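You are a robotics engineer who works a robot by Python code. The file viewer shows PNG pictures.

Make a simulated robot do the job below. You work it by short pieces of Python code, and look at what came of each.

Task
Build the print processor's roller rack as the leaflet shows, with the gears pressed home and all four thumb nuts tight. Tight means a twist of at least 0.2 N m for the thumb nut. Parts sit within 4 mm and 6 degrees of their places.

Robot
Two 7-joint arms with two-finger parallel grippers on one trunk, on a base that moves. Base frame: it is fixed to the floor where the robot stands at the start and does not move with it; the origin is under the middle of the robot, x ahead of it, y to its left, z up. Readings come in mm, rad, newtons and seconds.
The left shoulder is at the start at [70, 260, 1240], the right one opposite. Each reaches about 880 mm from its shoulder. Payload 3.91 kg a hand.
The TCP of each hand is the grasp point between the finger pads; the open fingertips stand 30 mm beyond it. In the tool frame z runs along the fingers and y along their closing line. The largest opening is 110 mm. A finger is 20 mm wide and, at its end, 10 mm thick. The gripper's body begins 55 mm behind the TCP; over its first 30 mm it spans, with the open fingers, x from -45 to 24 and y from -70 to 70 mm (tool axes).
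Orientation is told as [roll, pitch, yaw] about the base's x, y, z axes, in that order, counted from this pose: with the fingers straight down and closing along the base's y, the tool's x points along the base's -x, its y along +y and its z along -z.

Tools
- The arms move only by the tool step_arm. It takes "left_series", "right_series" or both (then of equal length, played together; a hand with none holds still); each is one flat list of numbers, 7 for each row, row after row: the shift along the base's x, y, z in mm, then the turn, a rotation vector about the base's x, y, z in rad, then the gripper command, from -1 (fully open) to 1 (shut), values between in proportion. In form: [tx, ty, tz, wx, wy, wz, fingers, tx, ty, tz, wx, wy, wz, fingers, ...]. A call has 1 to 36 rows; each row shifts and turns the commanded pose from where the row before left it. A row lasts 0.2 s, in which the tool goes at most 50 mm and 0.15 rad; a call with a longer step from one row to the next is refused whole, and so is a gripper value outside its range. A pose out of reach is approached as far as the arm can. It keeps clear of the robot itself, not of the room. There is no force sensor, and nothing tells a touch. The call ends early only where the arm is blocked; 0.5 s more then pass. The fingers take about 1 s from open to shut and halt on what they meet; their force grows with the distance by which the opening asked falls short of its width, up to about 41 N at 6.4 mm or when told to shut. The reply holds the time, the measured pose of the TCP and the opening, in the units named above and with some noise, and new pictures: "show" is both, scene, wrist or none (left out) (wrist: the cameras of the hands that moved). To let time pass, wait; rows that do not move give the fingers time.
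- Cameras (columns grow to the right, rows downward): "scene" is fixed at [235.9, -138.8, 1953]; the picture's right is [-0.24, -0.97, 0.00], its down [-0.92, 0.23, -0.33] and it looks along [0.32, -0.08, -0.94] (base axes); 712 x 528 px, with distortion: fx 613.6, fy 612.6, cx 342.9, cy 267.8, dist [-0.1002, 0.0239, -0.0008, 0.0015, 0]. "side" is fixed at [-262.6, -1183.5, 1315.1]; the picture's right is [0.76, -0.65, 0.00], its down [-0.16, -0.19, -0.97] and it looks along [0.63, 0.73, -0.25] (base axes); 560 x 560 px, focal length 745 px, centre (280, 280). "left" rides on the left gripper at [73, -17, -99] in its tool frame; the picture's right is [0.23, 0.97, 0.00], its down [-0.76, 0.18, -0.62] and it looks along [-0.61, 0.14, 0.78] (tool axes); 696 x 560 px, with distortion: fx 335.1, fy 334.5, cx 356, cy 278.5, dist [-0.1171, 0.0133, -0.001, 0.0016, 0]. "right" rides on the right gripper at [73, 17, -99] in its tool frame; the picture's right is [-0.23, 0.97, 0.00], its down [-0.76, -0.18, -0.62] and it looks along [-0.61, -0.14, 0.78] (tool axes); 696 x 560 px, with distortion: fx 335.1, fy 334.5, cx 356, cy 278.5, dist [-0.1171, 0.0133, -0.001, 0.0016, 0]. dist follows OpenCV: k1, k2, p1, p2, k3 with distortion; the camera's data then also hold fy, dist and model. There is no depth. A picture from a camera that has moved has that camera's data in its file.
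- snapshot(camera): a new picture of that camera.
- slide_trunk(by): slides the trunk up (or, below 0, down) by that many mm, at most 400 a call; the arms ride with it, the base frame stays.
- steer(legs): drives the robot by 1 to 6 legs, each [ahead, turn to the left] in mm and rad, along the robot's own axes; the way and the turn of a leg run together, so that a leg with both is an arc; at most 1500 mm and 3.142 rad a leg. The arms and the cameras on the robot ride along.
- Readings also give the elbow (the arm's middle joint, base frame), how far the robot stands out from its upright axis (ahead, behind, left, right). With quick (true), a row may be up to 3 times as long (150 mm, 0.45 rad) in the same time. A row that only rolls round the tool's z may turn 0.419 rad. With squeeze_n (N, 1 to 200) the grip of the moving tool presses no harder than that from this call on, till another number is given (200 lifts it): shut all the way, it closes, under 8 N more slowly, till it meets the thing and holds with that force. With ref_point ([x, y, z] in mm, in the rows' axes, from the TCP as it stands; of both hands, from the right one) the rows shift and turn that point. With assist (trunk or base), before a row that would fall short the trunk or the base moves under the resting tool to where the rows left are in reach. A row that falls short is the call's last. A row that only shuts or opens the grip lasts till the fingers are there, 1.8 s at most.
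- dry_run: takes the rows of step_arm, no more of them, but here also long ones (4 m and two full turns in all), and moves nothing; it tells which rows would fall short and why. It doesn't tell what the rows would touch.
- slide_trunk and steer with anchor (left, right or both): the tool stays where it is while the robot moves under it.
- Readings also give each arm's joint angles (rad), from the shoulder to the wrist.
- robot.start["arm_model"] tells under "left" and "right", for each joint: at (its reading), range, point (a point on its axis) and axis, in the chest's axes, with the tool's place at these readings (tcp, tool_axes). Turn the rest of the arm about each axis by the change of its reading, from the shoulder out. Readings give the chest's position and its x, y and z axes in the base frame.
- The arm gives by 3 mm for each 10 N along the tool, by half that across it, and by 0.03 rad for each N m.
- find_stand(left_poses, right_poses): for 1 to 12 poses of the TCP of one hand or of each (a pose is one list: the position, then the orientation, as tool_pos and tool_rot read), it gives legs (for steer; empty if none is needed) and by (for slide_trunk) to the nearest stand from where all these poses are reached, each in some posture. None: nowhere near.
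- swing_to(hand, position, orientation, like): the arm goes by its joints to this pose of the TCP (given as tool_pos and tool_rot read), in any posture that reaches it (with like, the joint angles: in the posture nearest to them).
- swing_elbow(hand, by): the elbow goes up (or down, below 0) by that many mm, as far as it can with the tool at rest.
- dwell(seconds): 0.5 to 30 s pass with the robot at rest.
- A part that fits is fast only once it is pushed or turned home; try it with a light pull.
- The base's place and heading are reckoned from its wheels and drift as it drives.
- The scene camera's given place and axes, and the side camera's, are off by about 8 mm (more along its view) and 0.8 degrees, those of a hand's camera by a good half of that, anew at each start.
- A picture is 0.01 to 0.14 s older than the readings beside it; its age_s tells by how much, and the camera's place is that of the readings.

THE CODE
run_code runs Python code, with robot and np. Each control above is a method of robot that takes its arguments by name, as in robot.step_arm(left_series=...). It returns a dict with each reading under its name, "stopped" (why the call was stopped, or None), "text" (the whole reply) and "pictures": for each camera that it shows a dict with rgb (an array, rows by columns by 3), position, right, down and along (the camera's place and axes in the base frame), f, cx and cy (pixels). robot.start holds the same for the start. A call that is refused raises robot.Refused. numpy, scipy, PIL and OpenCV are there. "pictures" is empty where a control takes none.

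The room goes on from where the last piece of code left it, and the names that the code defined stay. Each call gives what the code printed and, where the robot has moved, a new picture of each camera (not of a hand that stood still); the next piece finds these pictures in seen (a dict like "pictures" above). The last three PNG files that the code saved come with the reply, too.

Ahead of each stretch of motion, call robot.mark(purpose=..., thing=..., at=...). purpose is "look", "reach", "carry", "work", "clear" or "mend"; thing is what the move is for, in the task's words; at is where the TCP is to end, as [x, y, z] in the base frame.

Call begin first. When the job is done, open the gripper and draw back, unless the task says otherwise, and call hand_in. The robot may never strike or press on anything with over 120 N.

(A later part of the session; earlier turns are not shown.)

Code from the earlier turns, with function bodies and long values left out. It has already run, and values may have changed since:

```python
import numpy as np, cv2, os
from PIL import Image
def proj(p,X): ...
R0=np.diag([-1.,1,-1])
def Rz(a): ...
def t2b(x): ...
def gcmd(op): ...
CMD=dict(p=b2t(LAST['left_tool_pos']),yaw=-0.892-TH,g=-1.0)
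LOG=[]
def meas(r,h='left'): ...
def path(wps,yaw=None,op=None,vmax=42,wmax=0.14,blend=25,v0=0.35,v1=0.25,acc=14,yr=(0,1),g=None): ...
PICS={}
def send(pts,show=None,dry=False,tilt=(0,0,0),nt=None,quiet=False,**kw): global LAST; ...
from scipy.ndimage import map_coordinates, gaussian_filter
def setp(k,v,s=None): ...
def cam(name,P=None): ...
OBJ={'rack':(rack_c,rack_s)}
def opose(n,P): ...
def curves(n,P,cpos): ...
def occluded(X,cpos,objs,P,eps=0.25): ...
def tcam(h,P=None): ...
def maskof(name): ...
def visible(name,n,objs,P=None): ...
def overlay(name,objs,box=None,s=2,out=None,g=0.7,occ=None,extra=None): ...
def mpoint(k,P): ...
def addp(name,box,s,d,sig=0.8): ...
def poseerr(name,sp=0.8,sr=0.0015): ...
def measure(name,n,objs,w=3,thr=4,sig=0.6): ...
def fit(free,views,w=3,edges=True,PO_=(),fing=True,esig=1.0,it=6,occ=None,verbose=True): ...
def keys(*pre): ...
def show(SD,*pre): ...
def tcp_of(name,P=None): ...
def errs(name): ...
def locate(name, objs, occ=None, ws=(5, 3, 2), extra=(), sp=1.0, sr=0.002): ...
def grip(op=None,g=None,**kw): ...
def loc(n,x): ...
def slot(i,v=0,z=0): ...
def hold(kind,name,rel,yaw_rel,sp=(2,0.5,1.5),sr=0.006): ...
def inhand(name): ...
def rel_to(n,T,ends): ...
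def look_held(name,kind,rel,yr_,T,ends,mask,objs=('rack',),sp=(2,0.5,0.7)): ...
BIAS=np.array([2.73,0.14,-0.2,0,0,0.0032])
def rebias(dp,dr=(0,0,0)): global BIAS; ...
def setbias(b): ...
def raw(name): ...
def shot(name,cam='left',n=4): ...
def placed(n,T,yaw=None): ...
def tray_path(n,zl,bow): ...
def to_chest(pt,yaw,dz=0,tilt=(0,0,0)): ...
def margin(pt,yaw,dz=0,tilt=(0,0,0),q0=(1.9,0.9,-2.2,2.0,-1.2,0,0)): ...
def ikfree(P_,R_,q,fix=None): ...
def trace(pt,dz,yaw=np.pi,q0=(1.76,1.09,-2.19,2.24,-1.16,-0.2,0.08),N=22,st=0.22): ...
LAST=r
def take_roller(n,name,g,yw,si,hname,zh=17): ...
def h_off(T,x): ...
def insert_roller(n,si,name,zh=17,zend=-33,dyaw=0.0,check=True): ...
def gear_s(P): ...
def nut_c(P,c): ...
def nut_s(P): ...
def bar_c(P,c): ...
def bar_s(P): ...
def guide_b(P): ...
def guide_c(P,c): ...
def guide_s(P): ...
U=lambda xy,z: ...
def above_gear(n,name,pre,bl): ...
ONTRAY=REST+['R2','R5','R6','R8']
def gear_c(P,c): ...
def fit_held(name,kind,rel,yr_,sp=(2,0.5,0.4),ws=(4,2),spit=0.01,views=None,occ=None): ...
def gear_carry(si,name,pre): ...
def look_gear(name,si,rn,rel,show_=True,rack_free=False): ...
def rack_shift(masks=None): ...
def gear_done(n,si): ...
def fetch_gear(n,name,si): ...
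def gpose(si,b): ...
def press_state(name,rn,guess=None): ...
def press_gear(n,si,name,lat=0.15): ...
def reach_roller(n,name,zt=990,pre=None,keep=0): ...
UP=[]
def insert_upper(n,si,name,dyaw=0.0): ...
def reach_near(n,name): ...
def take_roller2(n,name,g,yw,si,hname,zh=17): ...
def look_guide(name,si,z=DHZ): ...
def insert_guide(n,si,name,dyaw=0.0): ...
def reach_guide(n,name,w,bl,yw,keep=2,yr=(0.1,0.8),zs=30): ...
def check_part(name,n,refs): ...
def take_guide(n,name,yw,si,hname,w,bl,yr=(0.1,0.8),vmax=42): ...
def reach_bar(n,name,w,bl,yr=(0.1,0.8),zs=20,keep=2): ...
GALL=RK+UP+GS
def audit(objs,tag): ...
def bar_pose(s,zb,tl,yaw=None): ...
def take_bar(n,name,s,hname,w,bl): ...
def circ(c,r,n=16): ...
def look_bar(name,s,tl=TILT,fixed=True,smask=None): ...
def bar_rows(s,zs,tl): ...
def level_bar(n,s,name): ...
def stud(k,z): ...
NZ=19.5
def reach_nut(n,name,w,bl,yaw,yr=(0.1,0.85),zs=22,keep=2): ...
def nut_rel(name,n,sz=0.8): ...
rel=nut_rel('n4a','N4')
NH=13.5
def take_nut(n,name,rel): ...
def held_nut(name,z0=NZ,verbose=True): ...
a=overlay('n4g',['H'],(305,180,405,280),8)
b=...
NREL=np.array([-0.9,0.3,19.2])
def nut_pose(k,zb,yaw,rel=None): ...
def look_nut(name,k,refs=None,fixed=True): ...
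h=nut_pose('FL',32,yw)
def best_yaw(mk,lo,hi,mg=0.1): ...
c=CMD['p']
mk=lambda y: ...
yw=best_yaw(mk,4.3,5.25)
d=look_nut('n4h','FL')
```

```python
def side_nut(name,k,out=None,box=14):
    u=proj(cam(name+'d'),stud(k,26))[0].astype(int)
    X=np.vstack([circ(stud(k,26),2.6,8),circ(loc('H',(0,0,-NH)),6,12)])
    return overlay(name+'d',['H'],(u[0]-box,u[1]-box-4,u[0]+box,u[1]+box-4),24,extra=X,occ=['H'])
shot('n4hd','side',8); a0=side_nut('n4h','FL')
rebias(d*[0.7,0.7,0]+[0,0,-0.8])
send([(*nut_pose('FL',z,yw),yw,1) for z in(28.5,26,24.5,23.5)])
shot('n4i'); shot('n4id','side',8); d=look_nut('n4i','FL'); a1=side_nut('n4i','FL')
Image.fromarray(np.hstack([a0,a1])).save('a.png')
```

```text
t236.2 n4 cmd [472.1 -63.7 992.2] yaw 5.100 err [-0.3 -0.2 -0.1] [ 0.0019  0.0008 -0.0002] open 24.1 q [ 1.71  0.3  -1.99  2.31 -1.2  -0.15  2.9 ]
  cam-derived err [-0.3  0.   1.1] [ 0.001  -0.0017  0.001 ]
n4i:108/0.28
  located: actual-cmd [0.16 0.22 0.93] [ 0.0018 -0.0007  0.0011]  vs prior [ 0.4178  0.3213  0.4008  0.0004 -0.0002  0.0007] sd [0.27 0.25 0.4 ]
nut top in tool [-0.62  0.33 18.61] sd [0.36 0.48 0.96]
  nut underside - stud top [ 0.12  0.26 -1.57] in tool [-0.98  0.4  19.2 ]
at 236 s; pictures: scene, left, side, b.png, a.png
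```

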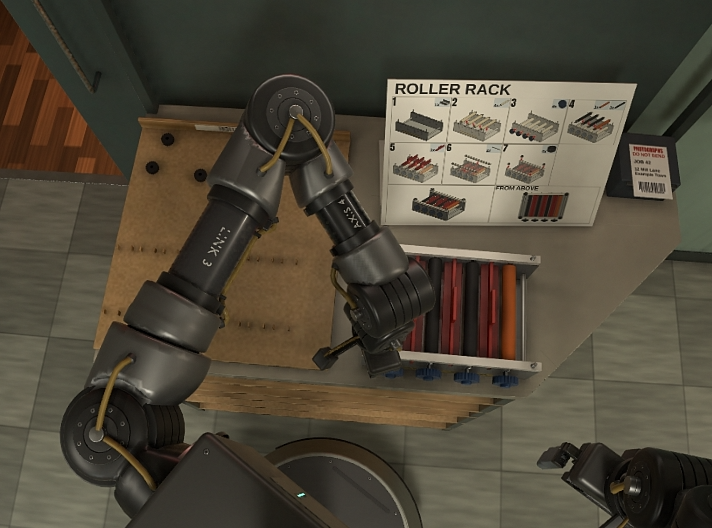

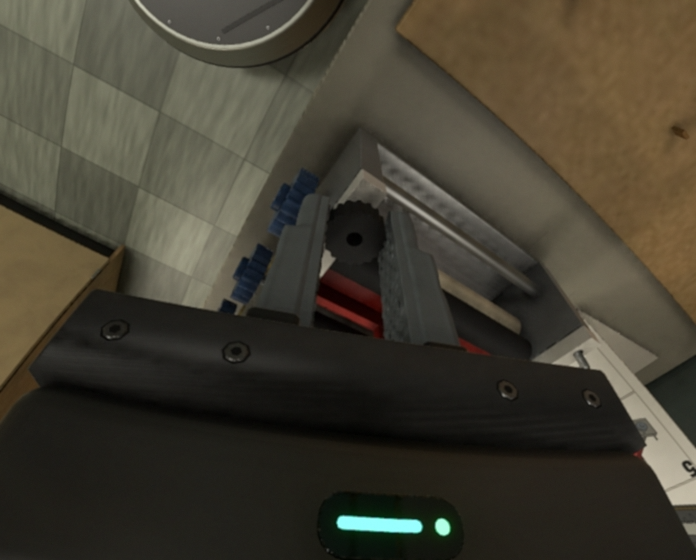

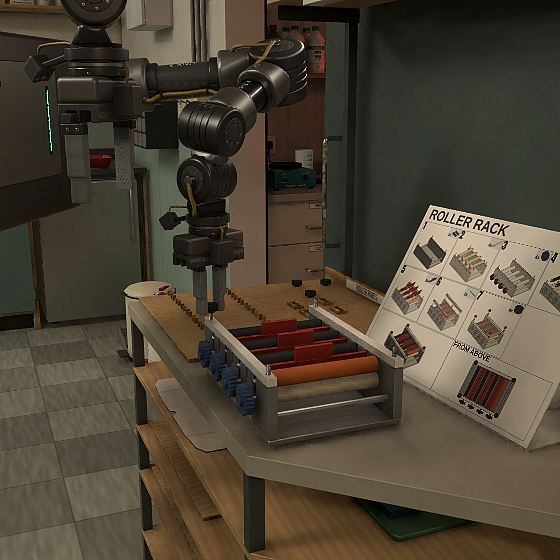

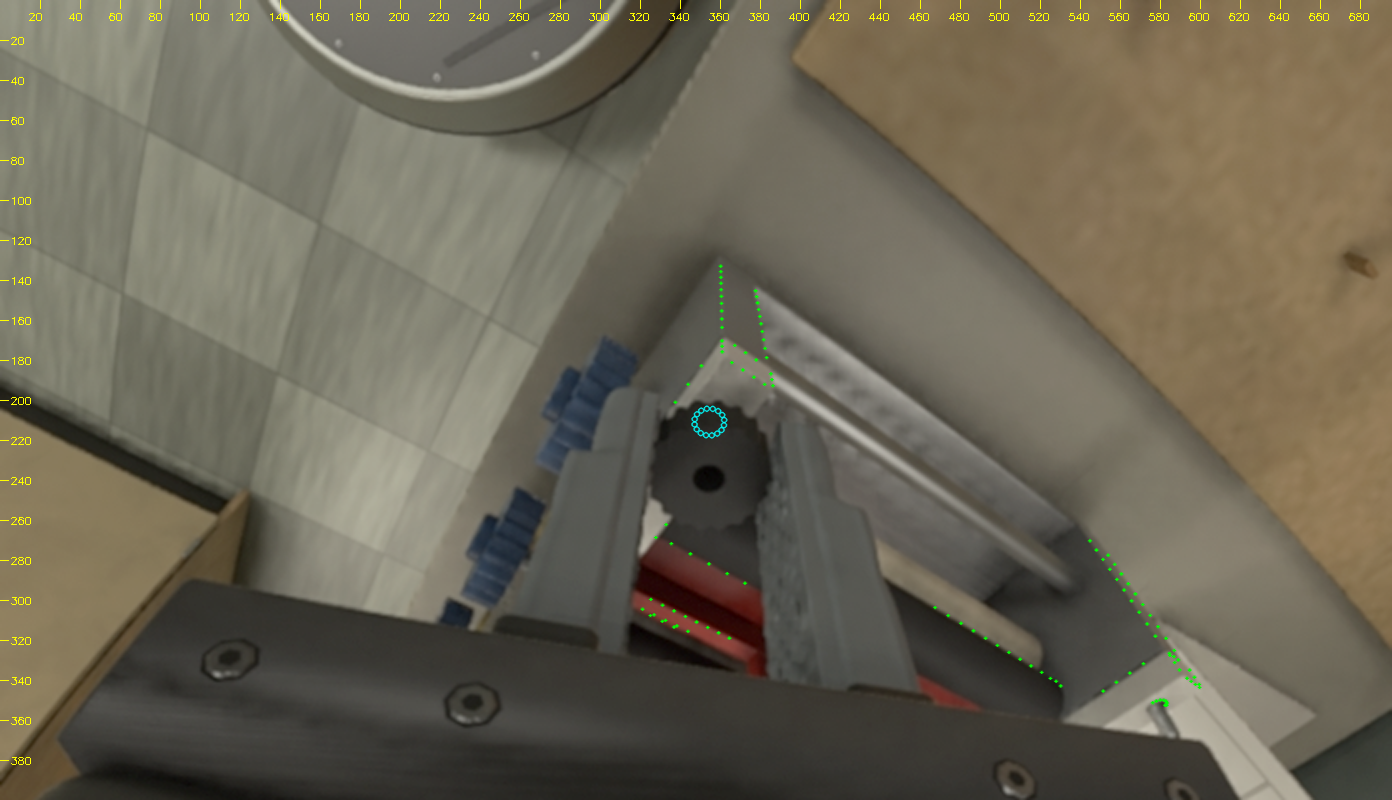

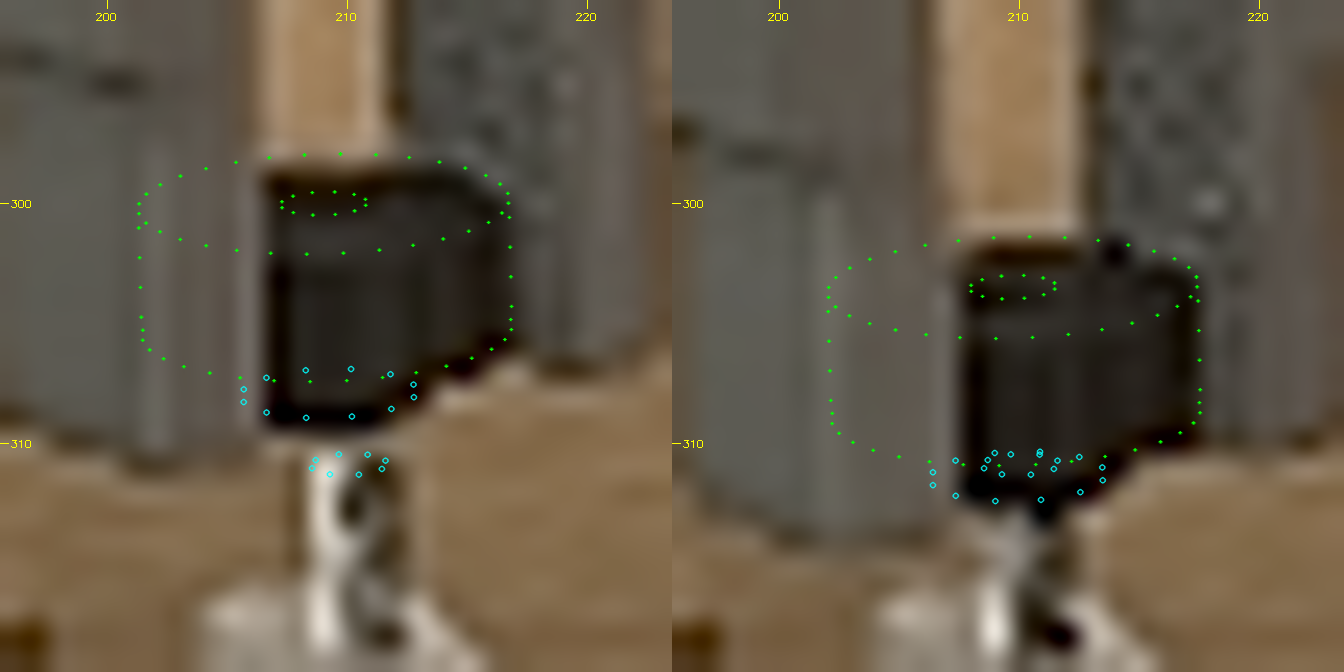

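```python
robot.mark(purpose='work',thing='thumb nut',at=list(t2b(nut_pose('FL',12.9,yw))))
c=CMD['p']
send([(c[0],c[1],c[2]-z,yw,1) for z in(1.5,3)])
shot('n4j'); shot('n4jd','side',8); d=look_nut('n4j','FL'); a1=side_nut('n4j','FL')
Image.fromarray(np.hstack([a0,a1])).save('a.png')
```

```text
t236.9 n2 cmd [472.1 -63.7 989.2] yaw 5.100 err [ 1.9 -2.1 -0.3] [ 0.0037  0.0015 -0.0002] open 24.1 q [ 1.7   0.29 -2.    2.3  -1.2  -0.15  2.89]
  cam-derived err [ 0.2 -0.7  1.5] [ 0.0033 -0.0009 -0.0017]
n4j:99/0.27
  located: actual-cmd [ 0.66 -0.85  0.68] [0.0041 0.0003 0.0005]  vs prior [-0.393   0.5522  0.0885  0.0006  0.      0.0015] sd [0.28 0.24 0.42]
nut top in tool [-0.82  0.39 18.78] sd [0.35 0.46 0.94]
  nut underside - stud top [ 0.67 -0.8  -4.82] in tool [-1.07  0.45 19.2 ]
at 237 s; pictures: scene, left, side, b.png, a.png
```

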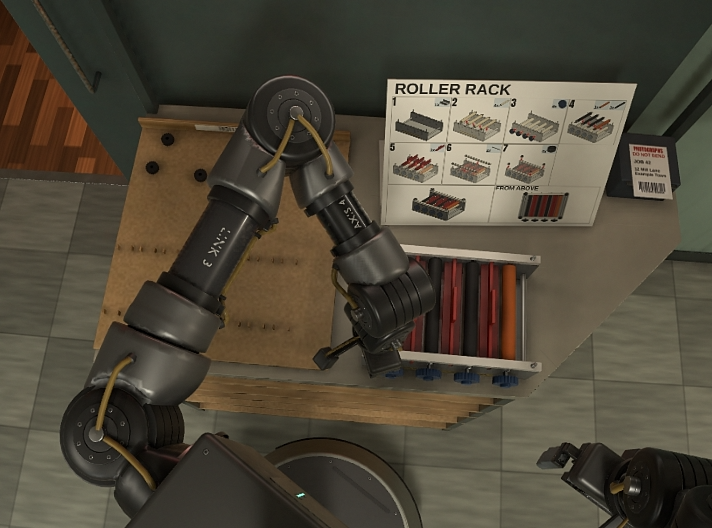

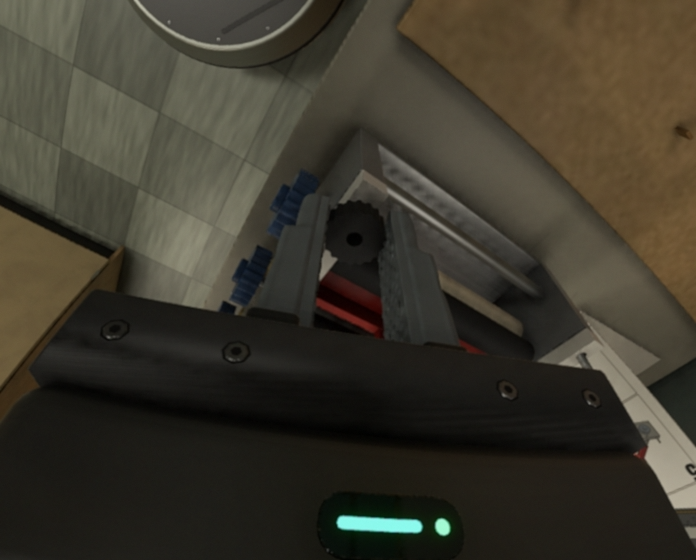

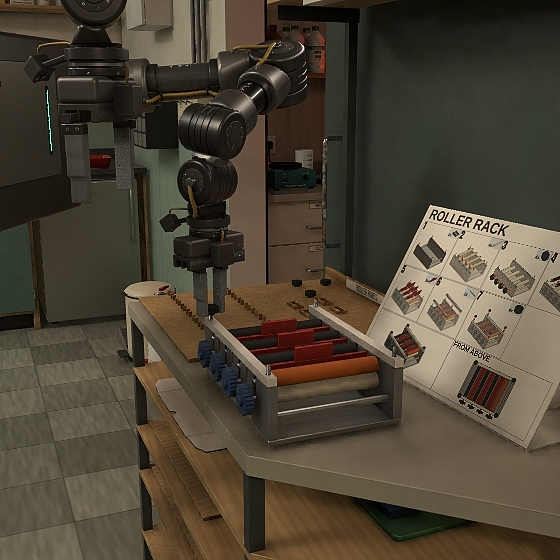

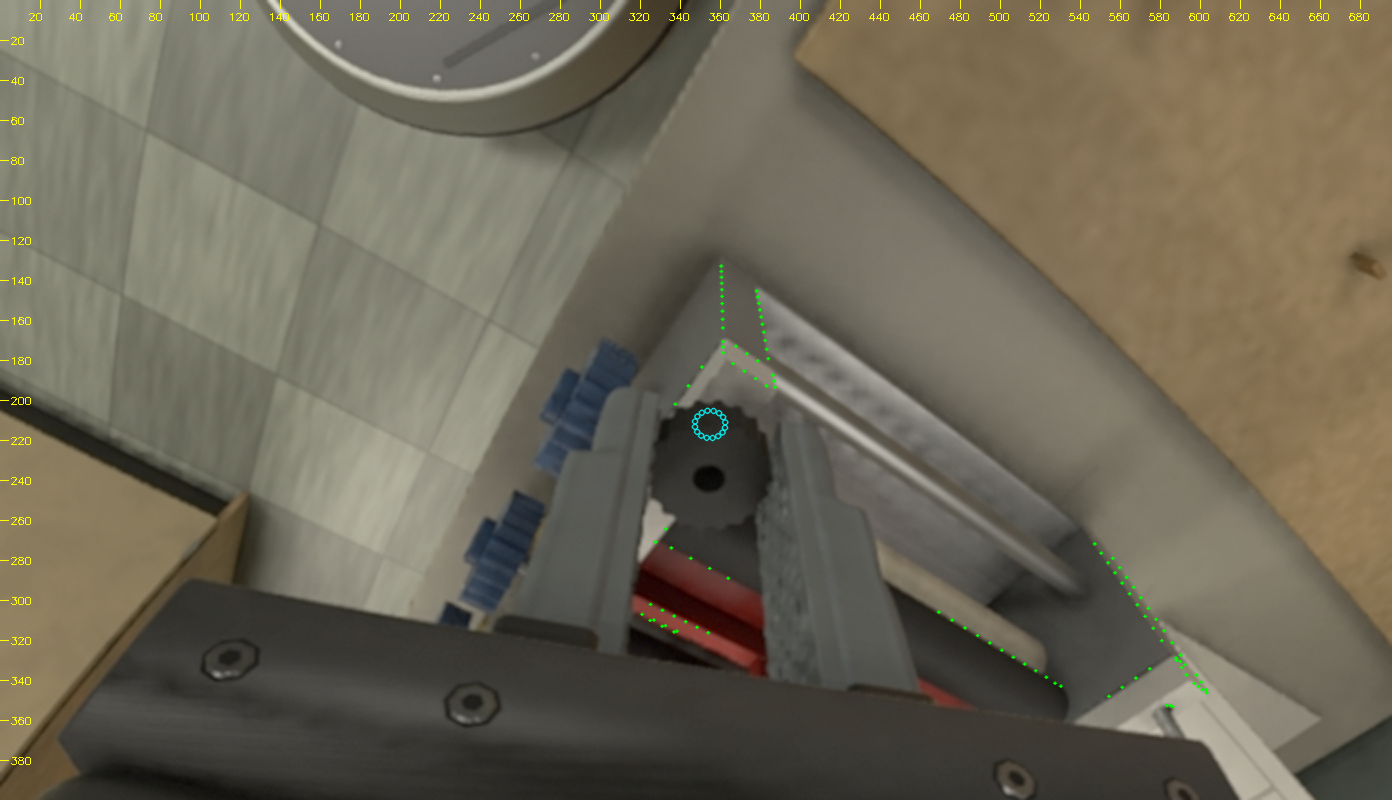

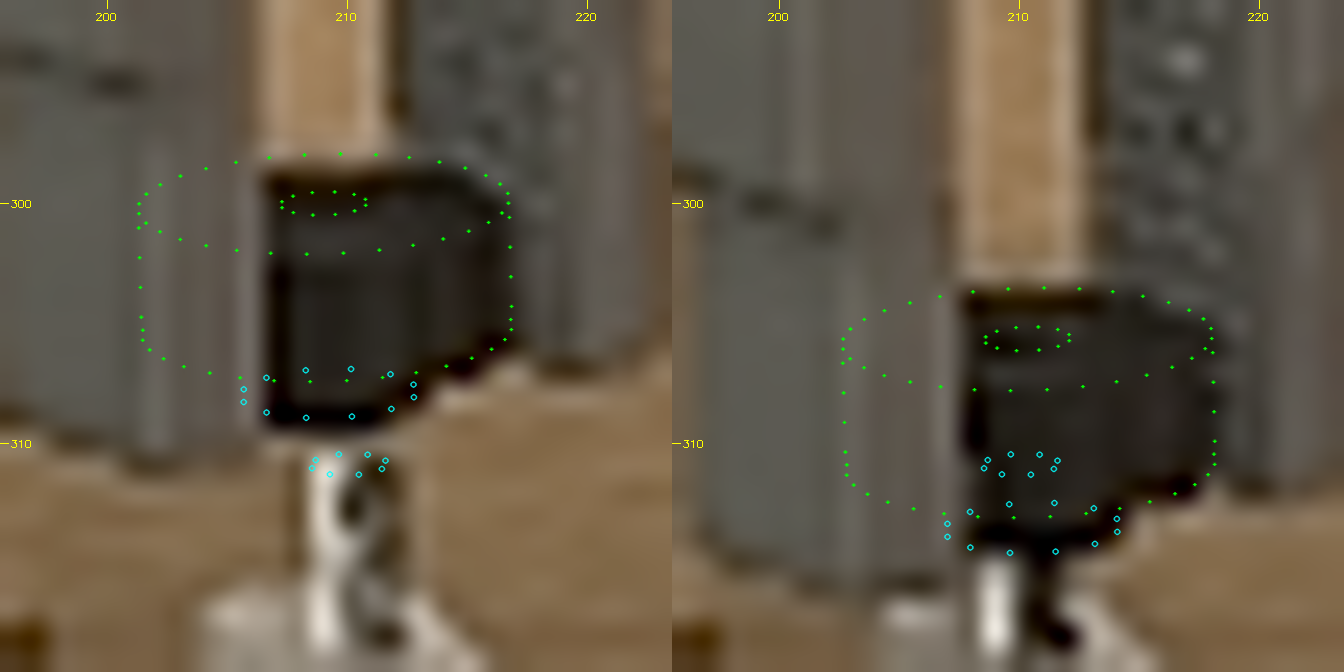

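```python
c=CMD['p']
send([(c[0]-0.2,c[1]+0.3,c[2]-z,yw,1) for z in(2.25,4.5)])
shot('n4k'); shot('n4kd','side',8); d=look_nut('n4k','FL'); a1=side_nut('n4k','FL')
Image.fromarray(np.hstack([a0,a1])).save('a.png'); os.remove('b.png')
```

```text
t237.6 n2 cmd [471.9 -63.4 984.7] yaw 5.100 err [ 1.4 -0.5  0.3] [ 0.0011  0.0026 -0.0002] open 24.0 q [ 1.69  0.3  -2.    2.29 -1.19 -0.16  2.88]
  cam-derived err [ 0.6 -1.1  1.4] [ 0.003   0.0019 -0.0007]
n4k:89/0.23
  located: actual-cmd [ 1.01 -0.66  1.22] [0.0024 0.0021 0.0006]  vs prior [ 0.0073  0.1779  0.3785  0.0003 -0.0002  0.0011] sd [0.26 0.24 0.46]
nut top in tool [-0.78  0.43 18.86] sd [0.35 0.48 0.92]
  nut underside - stud top [ 0.75 -0.29 -8.79] in tool [-0.99  0.47 19.2 ]
at 238 s; pictures: scene, left, side, a.png
```

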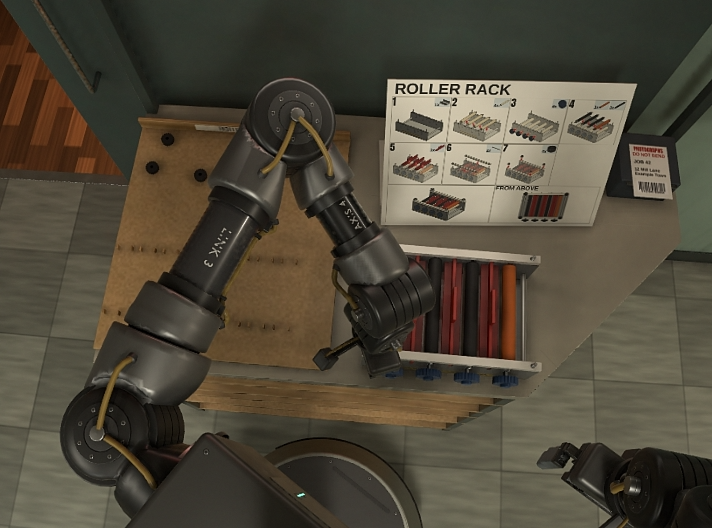

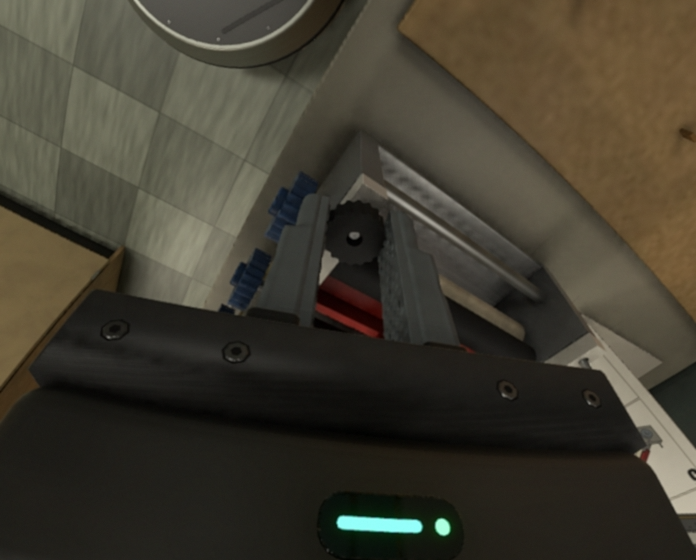

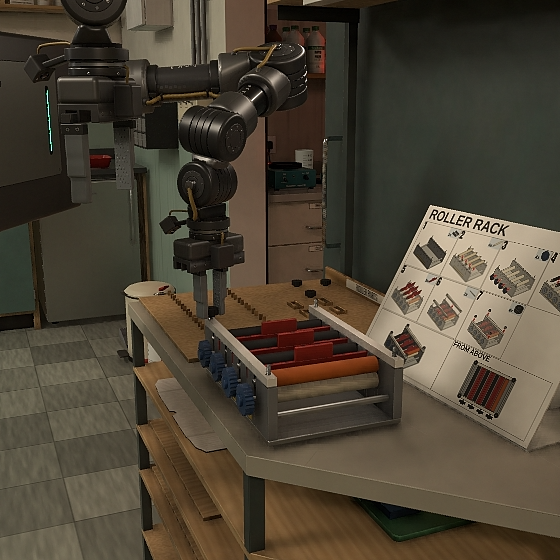

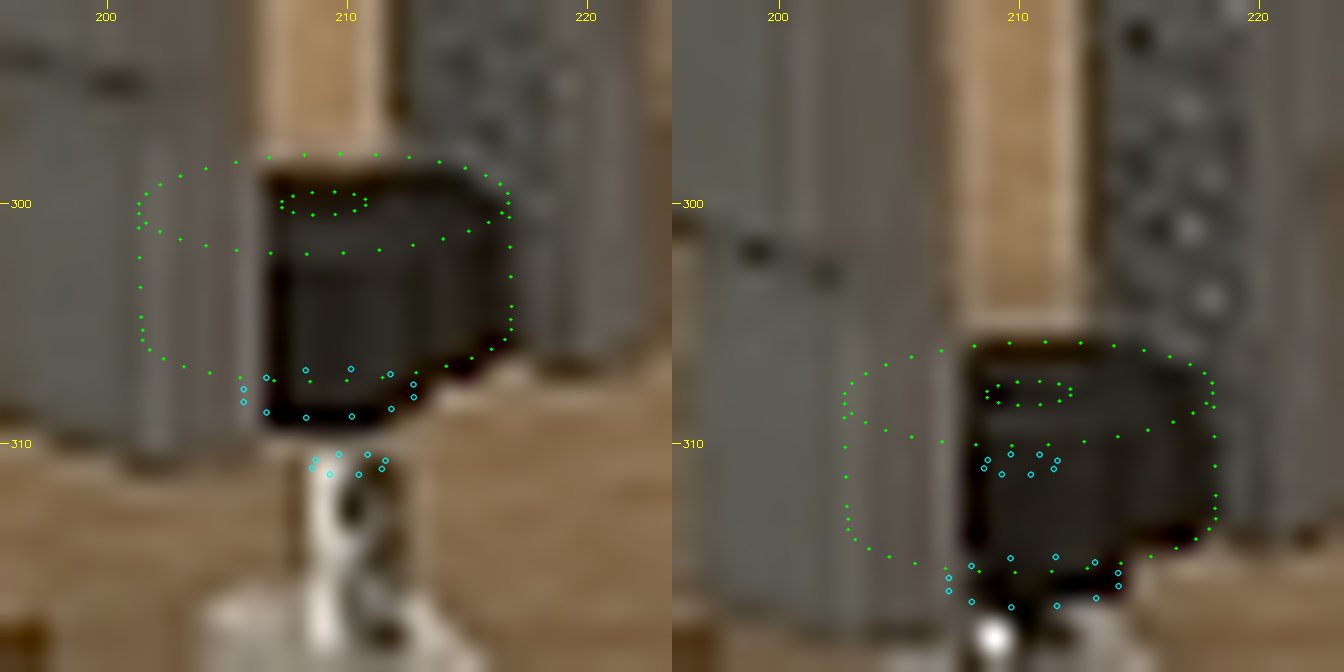

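```python
def zoomnut(name,s=8):
    return np.array(Image.fromarray((255*(np.clip(PICS[name]['rgb'][195:275,315:395]/130.,0,1))**0.7).astype(np.uint8)).resize((80*s,80*s),Image.BICUBIC))
c=CMD['p']
send([(c[0]-0.2,c[1]+0.1,c[2]-z,yw,1) for z in(1.5,3)])
shot('n4l'); shot('n4ld','side',8); d=look_nut('n4l','FL'); a1=side_nut('n4l','FL')
Image.fromarray(np.hstack([zoomnut('n4k'),zoomnut('n4l'),a1[:640]])).save('a.png'); os.remove('b.png')
```

```text
t238.1 n2 cmd [471.7 -63.3 981.7] yaw 5.100 err [ 1.6 -0.6  3.3] [ 0.0019  0.0008 -0.0002] open 24.0 q [ 1.69  0.29 -2.    2.29 -1.2  -0.16  2.88]
  cam-derived err [ 0.8 -1.2  4.3] [ 0.0028  0.0005 -0.001 ]
n4l:88/0.21
  located: actual-cmd [ 1.18 -0.77  4.2 ] [0.0026 0.0005 0.0004]  vs prior [ 0.0009  0.1068  0.3734  0.0003 -0.0001  0.001 ] sd [0.26 0.24 0.46]
nut top in tool [-0.73  0.5  18.84] sd [0.35 0.48 0.92]
  nut underside - stud top [ 0.83 -0.23 -8.8 ] in tool [-0.95  0.54 19.2 ]
at 238 s; pictures: scene, side, a.png
```

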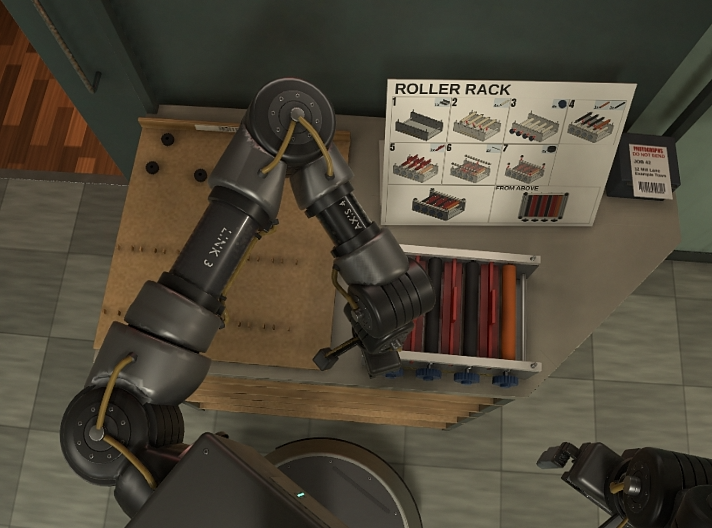

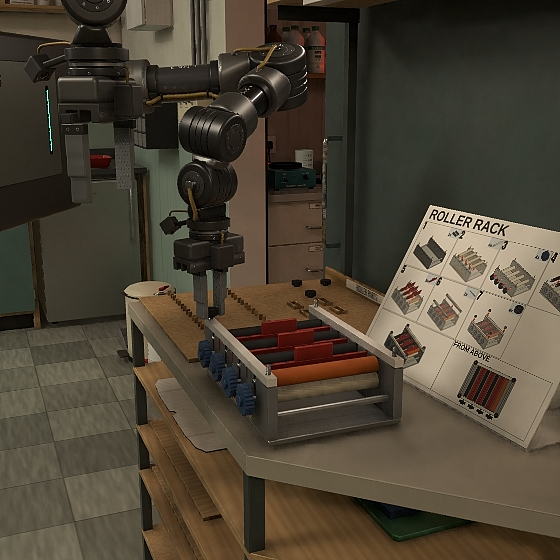

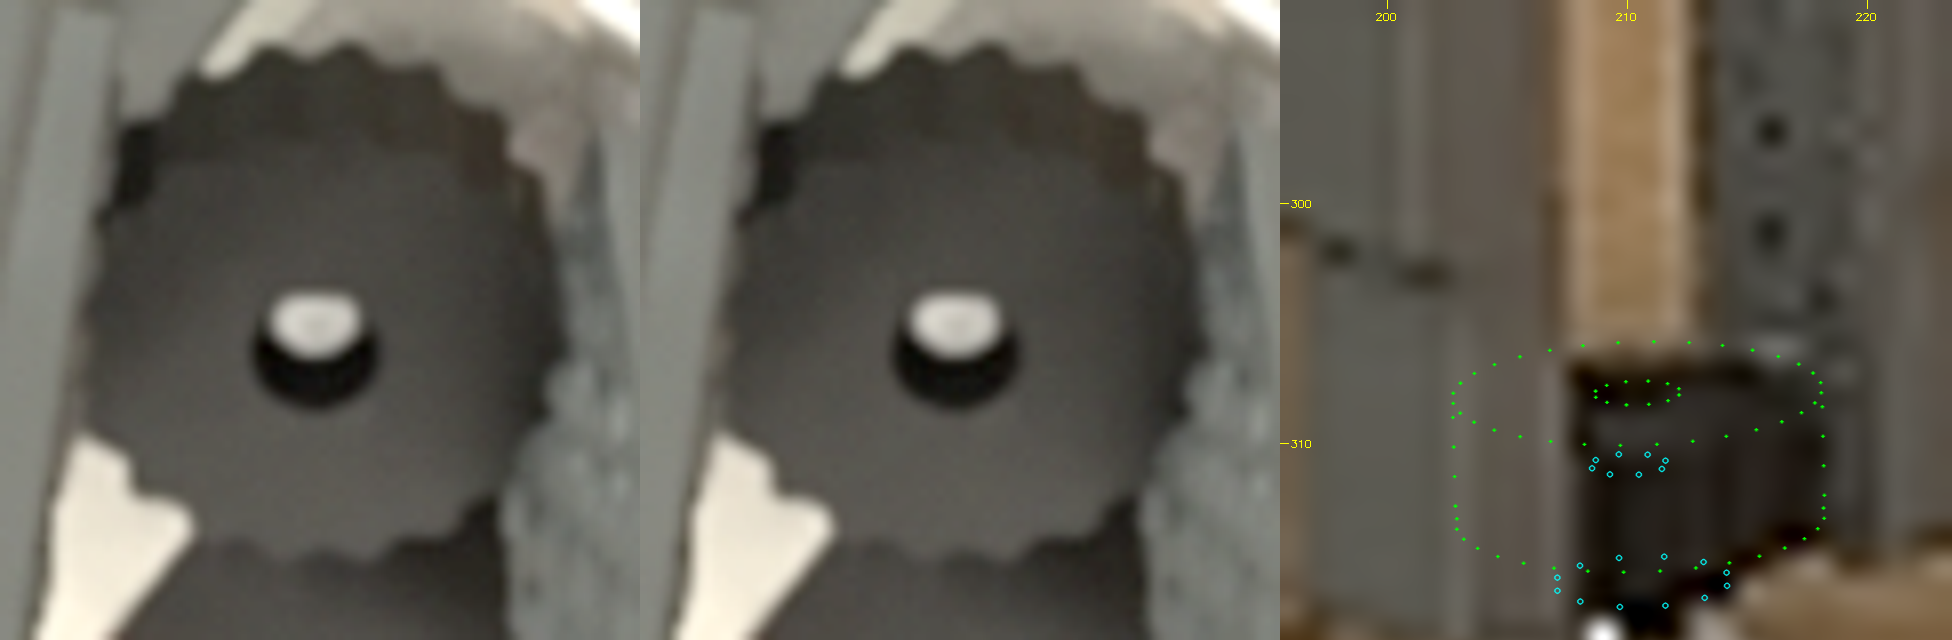

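```python
def roll_rows(dy,g,wmax=0.41):
    n=int(np.ceil(abs(dy)/wmax+1)); w=np.ones(n); w[0]=w[-1]=0.5
    if n<3: w[:]=1
    return [[0,0,0,0,0,float(x),g] for x in w/w.sum()*dy]
def run_rows(rows,ref=None,**kw):
    """raw rows (shift in the table frame); ref: point in the tool frame that they turn about"""
    global LAST
    p=CMD['p'].copy(); y=CMD['yaw']; rel=np.zeros(3) if ref is None else np.array(ref,float); c=p+Rz(y)@R0@rel
    if ref is not None: kw['ref_point']=[float(round(x,3)) for x in t2b(c-p)]
    flat=[float(round(x,6)) for r in rows for x in (*t2b(np.array(r[:3],float)),*r[3:])]
    t=robot.dry_run(left_series=flat)['text']
    if 'every row is in reach' not in t: raise RuntimeError(t)
    r=robot.step_arm(left_series=flat,**kw); LAST=r
    y+=sum(q[5] for q in rows); c=c+np.sum([q[:3] for q in rows],0); p=c-Rz(y)@R0@rel
    CMD.update(p=p,yaw=y,g=rows[-1][6]); m,e=meas(r); LOG.append((dict(CMD),{k:v for k,v in r.items() if k not in('pictures','text')}))
    print('t%.1f n%d cmd'%(r['clock'],len(rows)),p.round(1),'yaw %.3f'%y,'err',(m-p).round(1),e.round(4),'open',r['left_opening'],'q',np.round(r['left_joint angles'],2))
    if r['stopped'] or 'out of reach' in r['text']: print(r['text']); raise RuntimeError('stopped')
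    return r
print(CMD['tilt'],BIAS)
run_rows(roll_rows(-5.6,1),ref=(-0.95,0,0),squeeze_n=22)
shot('n4m'); shot('n4md','side',8); d=look_nut('n4m','FL'); a1=side_nut('n4m','FL')
Image.fromarray(np.hstack([zoomnut('n4l'),zoomnut('n4m'),a1[:640]])).save('a.png'); print(LAST["left joints allow a turn about the tool's z of"])
```

```text
[0. 0. 0.] [-0.47753615  0.76165093 -0.4         0.          0.          0.003     ]
t241.5 n15 cmd [471.2 -63.7 981.7] yaw -0.500 err [ 1.8 -1.1  2.3] [ 0.0004 -0.0014  0.0006] open 23.7 q [ 1.7   0.28 -2.03  2.29 -1.17 -0.18 -2.71]
  cam-derived err [ 0.1 -0.5  4.6] [ 0.0008 -0.0038  0.002 ]
n4m:230/0.26
  located: actual-cmd [ 0.91 -0.61  2.5 ] [ 0.0003 -0.0033  0.0031]  vs prior [-0.0407  0.1864 -0.9552 -0.0003 -0.0007  0.0018] sd [0.2  0.16 0.31]
nut top in tool [-0.93  0.2  18.46] sd [0.5  0.25 0.88]
  nut underside - stud top [  0.7   -0.29 -10.5 ] in tool [-1.39  0.3  19.2 ]
[0.175, -5.585]
at 242 s; pictures: scene, left, side, b.png, a.png
```

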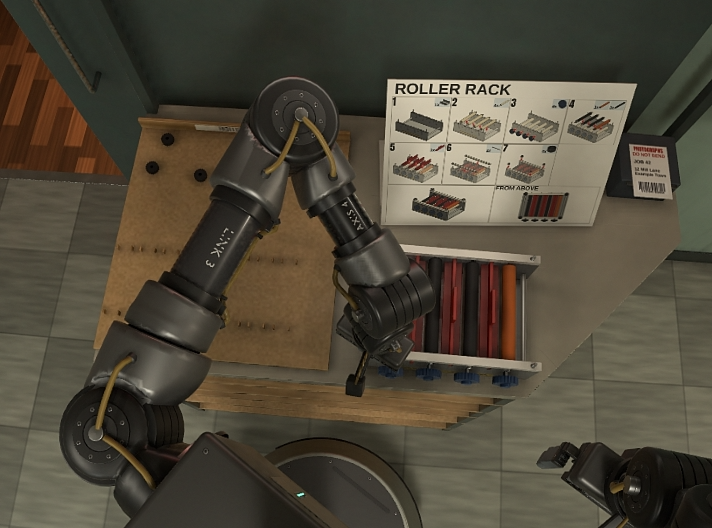

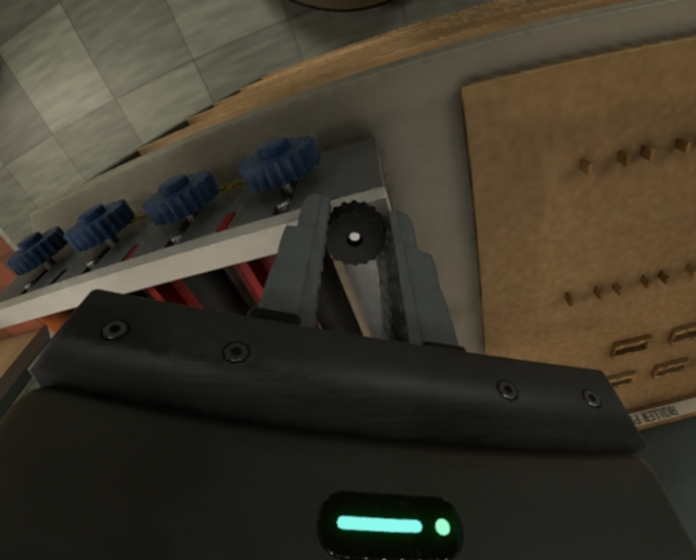

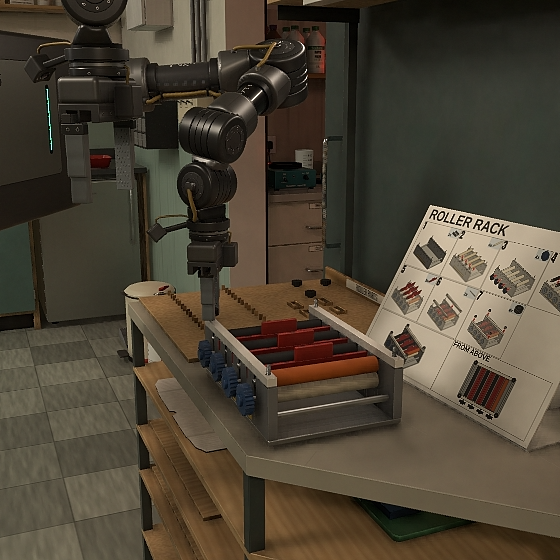

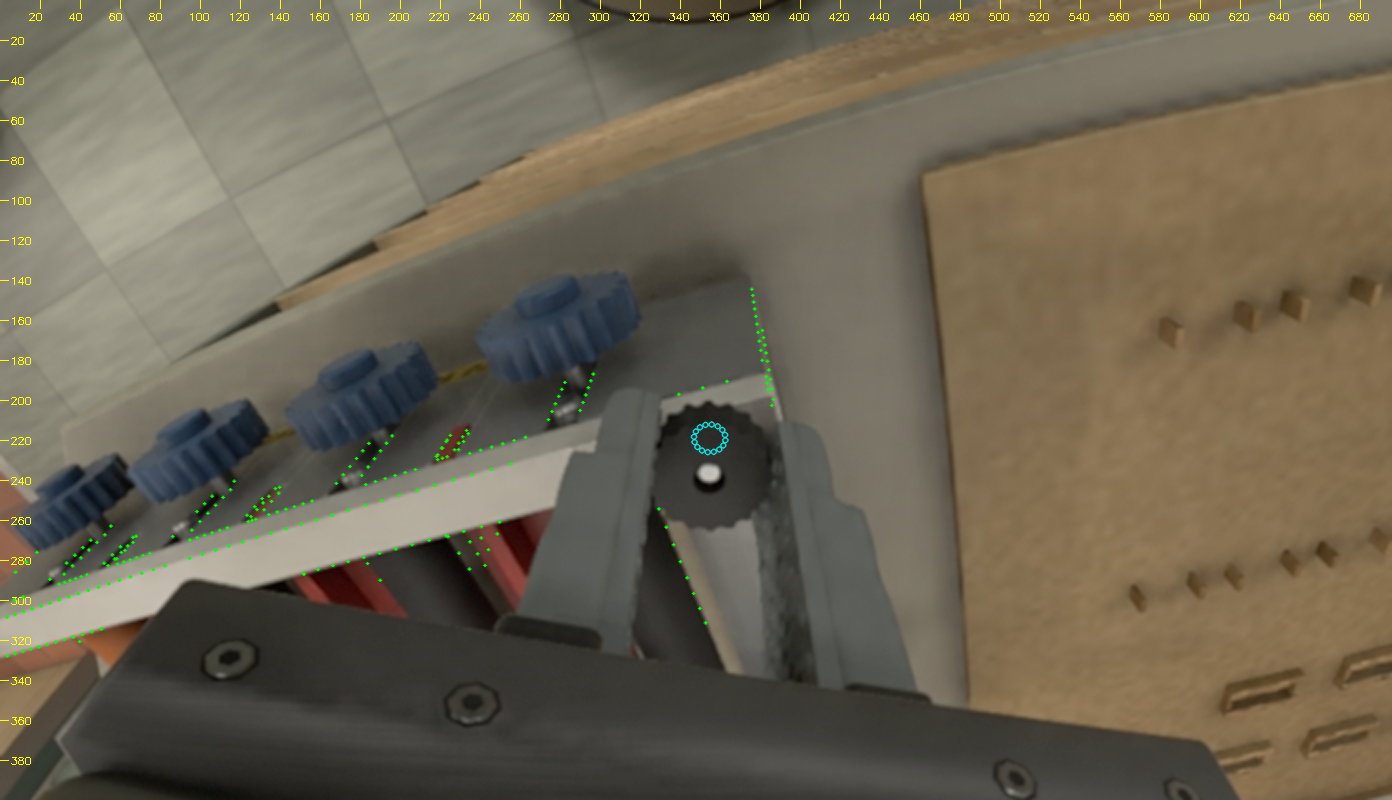

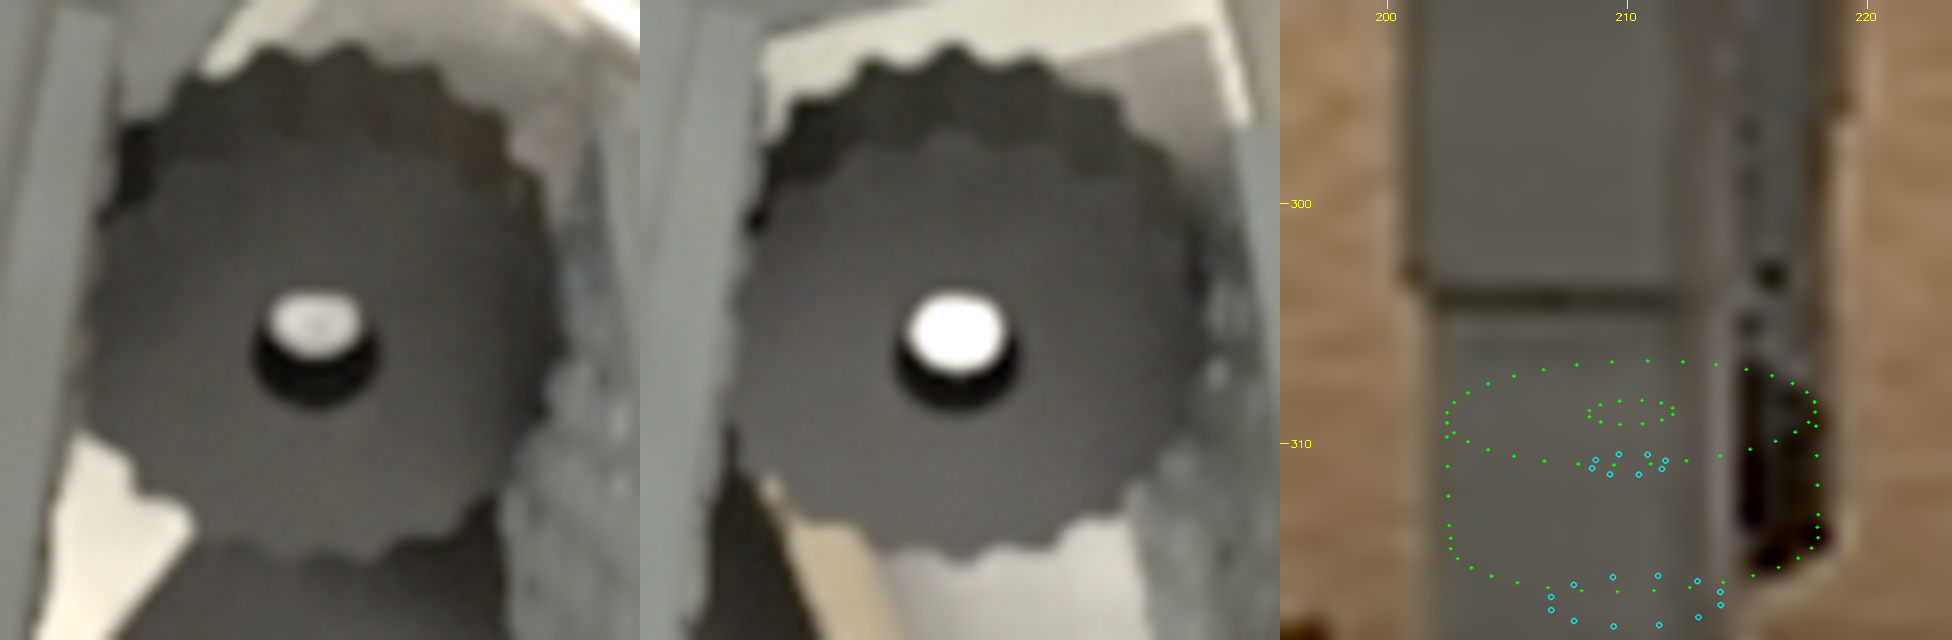

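```python
G_OP=gcmd(34)
run_rows([[0,0,0,0,0,0,G_OP],[0.9,-0.2,0,0,0,0.1,G_OP]]+roll_rows(5.4,G_OP))
def look_free(name,k,zt):
    """fingers open round the nut on stud k; zt: guess of its top in the tool"""
    t,R=tcp_of(name); OBJ['H']=OBJ['N4']; c=t+R@[0,0,zt]
    for kk,x in zip('vlz',c): setp('H.'+kk,x,1.0)
    refs=['rack','B1','B2','D1','D2','D3']+[x for x in UP if x[0]=='R']
    locate(name,refs,occ=GALL+['H'],ws=(5,3,2)); r=held_nut(name,zt); t,R=tcp_of(name)
    print('  nut top - stud top',(loc('H',(0,0,0))-stud(k,26)).round(2),' TCP - stud top',(t-stud(k,26)).round(2)); return r
shot('n4n'); r=look_free('n4n','FL',17.5)
Image.fromarray(np.hstack([zoomnut('n4m'),zoomnut('n4n')])).save('a.png')
```

```text
t245.9 n17 cmd [472.1 -63.9 981.7] yaw 5.000 err [0.9 0.1 1.2] [ 0.0012 -0.0007  0.0058] open 34.5 q [ 1.68  0.29 -2.01  2.28 -1.19 -0.18  2.78]
  cam-derived err [0.5 0.1 1.9] [0.0017 0.0001 0.0061]
n4n:127/0.27
  located: actual-cmd [-0.25 -0.15  1.74] [ 0.0016 -0.001   0.0061]  vs prior [-0.9639 -0.2649  0.1771  0.0001 -0.0007  0.0002] sd [0.16 0.21 0.36]
nut top in tool [-0.56  0.89 16.42] sd [0.21 0.38 0.71]
  nut top - stud top [-0.    0.1   5.02]  TCP - stud top [-1.03  0.36 21.44]
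at 246 s; pictures: scene, left, side, a.png
```

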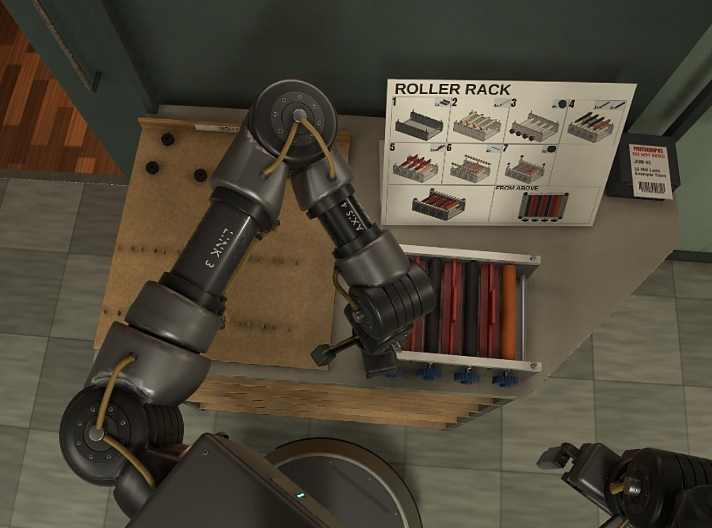

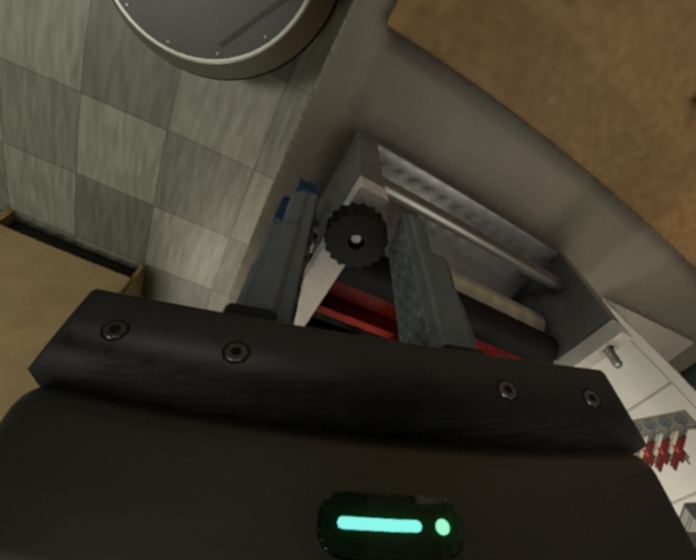

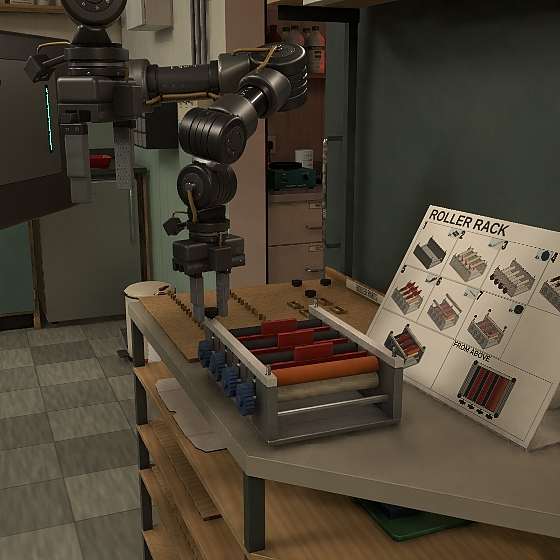

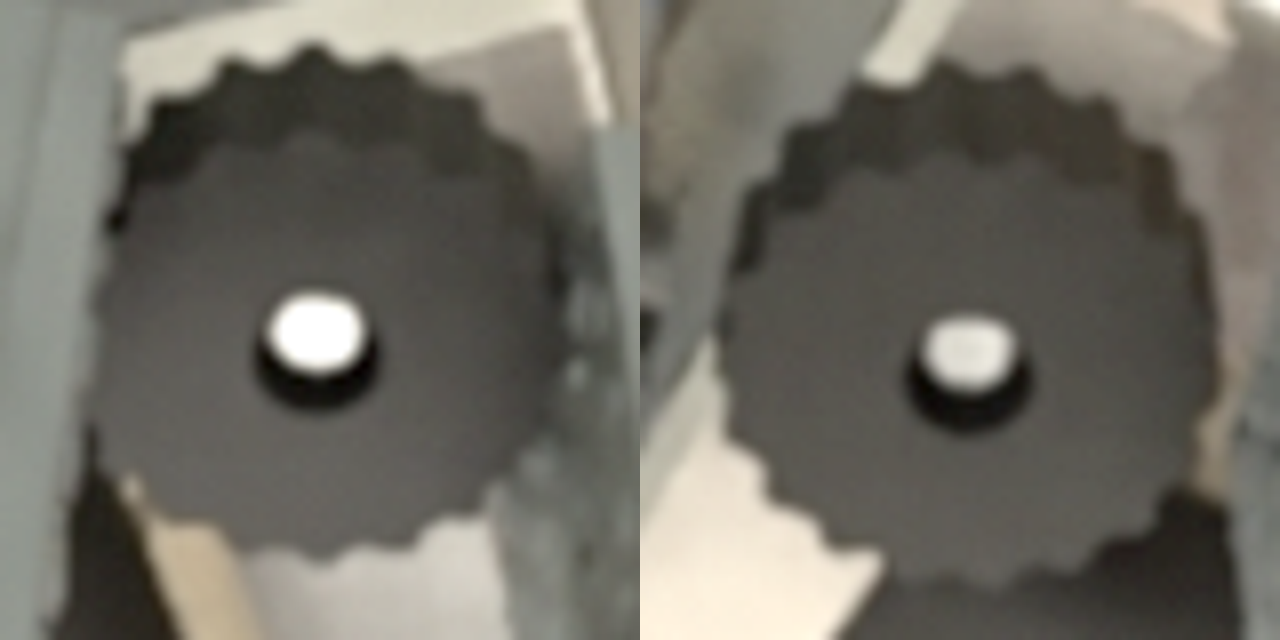

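```python
def teeth(name,c=None):
    """phase of the 20 teeth in the tool frame (deg, mod 18), from the outline of the top face on the far side"""
    t,R=tcp_of(name); ctr=loc('H',(0,0,0)); g=PICS[name]['rgb'].astype(float).mean(2); q=cam(name); out=[]
    for zc,a0 in((0,180),(9,0)):
        a=np.radians(np.arange(a0-45,a0+45,1.0)); rr=np.arange(10.6,14.6,0.1)
        X=ctr+(np.stack([np.outer(np.cos(a),rr),np.outer(np.sin(a),rr),np.full((len(a),len(rr)),zc)],-1).reshape(-1,3))@R.T
        uv=proj(q,X); I=map_coordinates(g,[uv[:,1],uv[:,0]],order=1).reshape(len(a),len(rr))
        i0=I[:,:4].mean(1,keepdims=True); i1=I[:,-4:].mean(1,keepdims=True); w=np.abs(i1-i0)[:,0]
        f=np.clip((I-i1)/(i0-i1+1e-6),0,1).sum(1)*0.1; W=np.clip(w/25,0,1)**2
        A=np.c_[np.cos(20*a),np.sin(20*a),np.ones(len(a)),np.cos(a),np.sin(a)]; x=np.linalg.lstsq(A*W[:,None],f*W,rcond=None)[0]
        out.append((round(np.degrees(np.arctan2(x[1],x[0]))/20%18,1),round(np.hypot(*x[:2]),2)))
    return out
print(teeth('n4n'))
run_rows([[0.5,-0.4,0,0,0,0,1],[0,0,0,0,0,0,1]]+roll_rows(-5.6,1),squeeze_n=22)
shot('n4o'); shot('n4od','side',8); r=look_free('n4o','FL',17.5); print(teeth('n4o'))
Image.fromarray(np.hstack([zoomnut('n4n'),zoomnut('n4o')])).save('a.png')
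```

```text
[(np.float64(2.6), np.float64(0.38)), (np.float64(17.4), np.float64(0.27))]
t250.3 n17 cmd [472.6 -64.3 981.7] yaw -0.600 err [ 0.6  0.4 -0.5] [-0.0002  0.005   0.0036] open 23.5 q [ 1.68  0.29 -2.03  2.27 -1.17 -0.18 -2.83]
  cam-derived err [-0.7  0.6  0.8] [0.0009 0.0054 0.0027]
n4o:177/0.33
  located: actual-cmd [-0.35  0.34  0.22] [-0.0006  0.0043  0.003 ]  vs prior [-0.291  -0.1722  0.044  -0.001  -0.0009 -0.0002] sd [0.21 0.16 0.37]
nut top in tool [-0.64  0.54 16.79] sd [0.53 0.26 0.9 ]
  nut top - stud top [0.13 0.52 3.13]  TCP - stud top [-0.63  0.44 19.92]
[(np.float64(0.9), np.float64(0.33)), (np.float64(15.6), np.float64(0.24))]
at 250 s; pictures: scene, left, side, a.png
```

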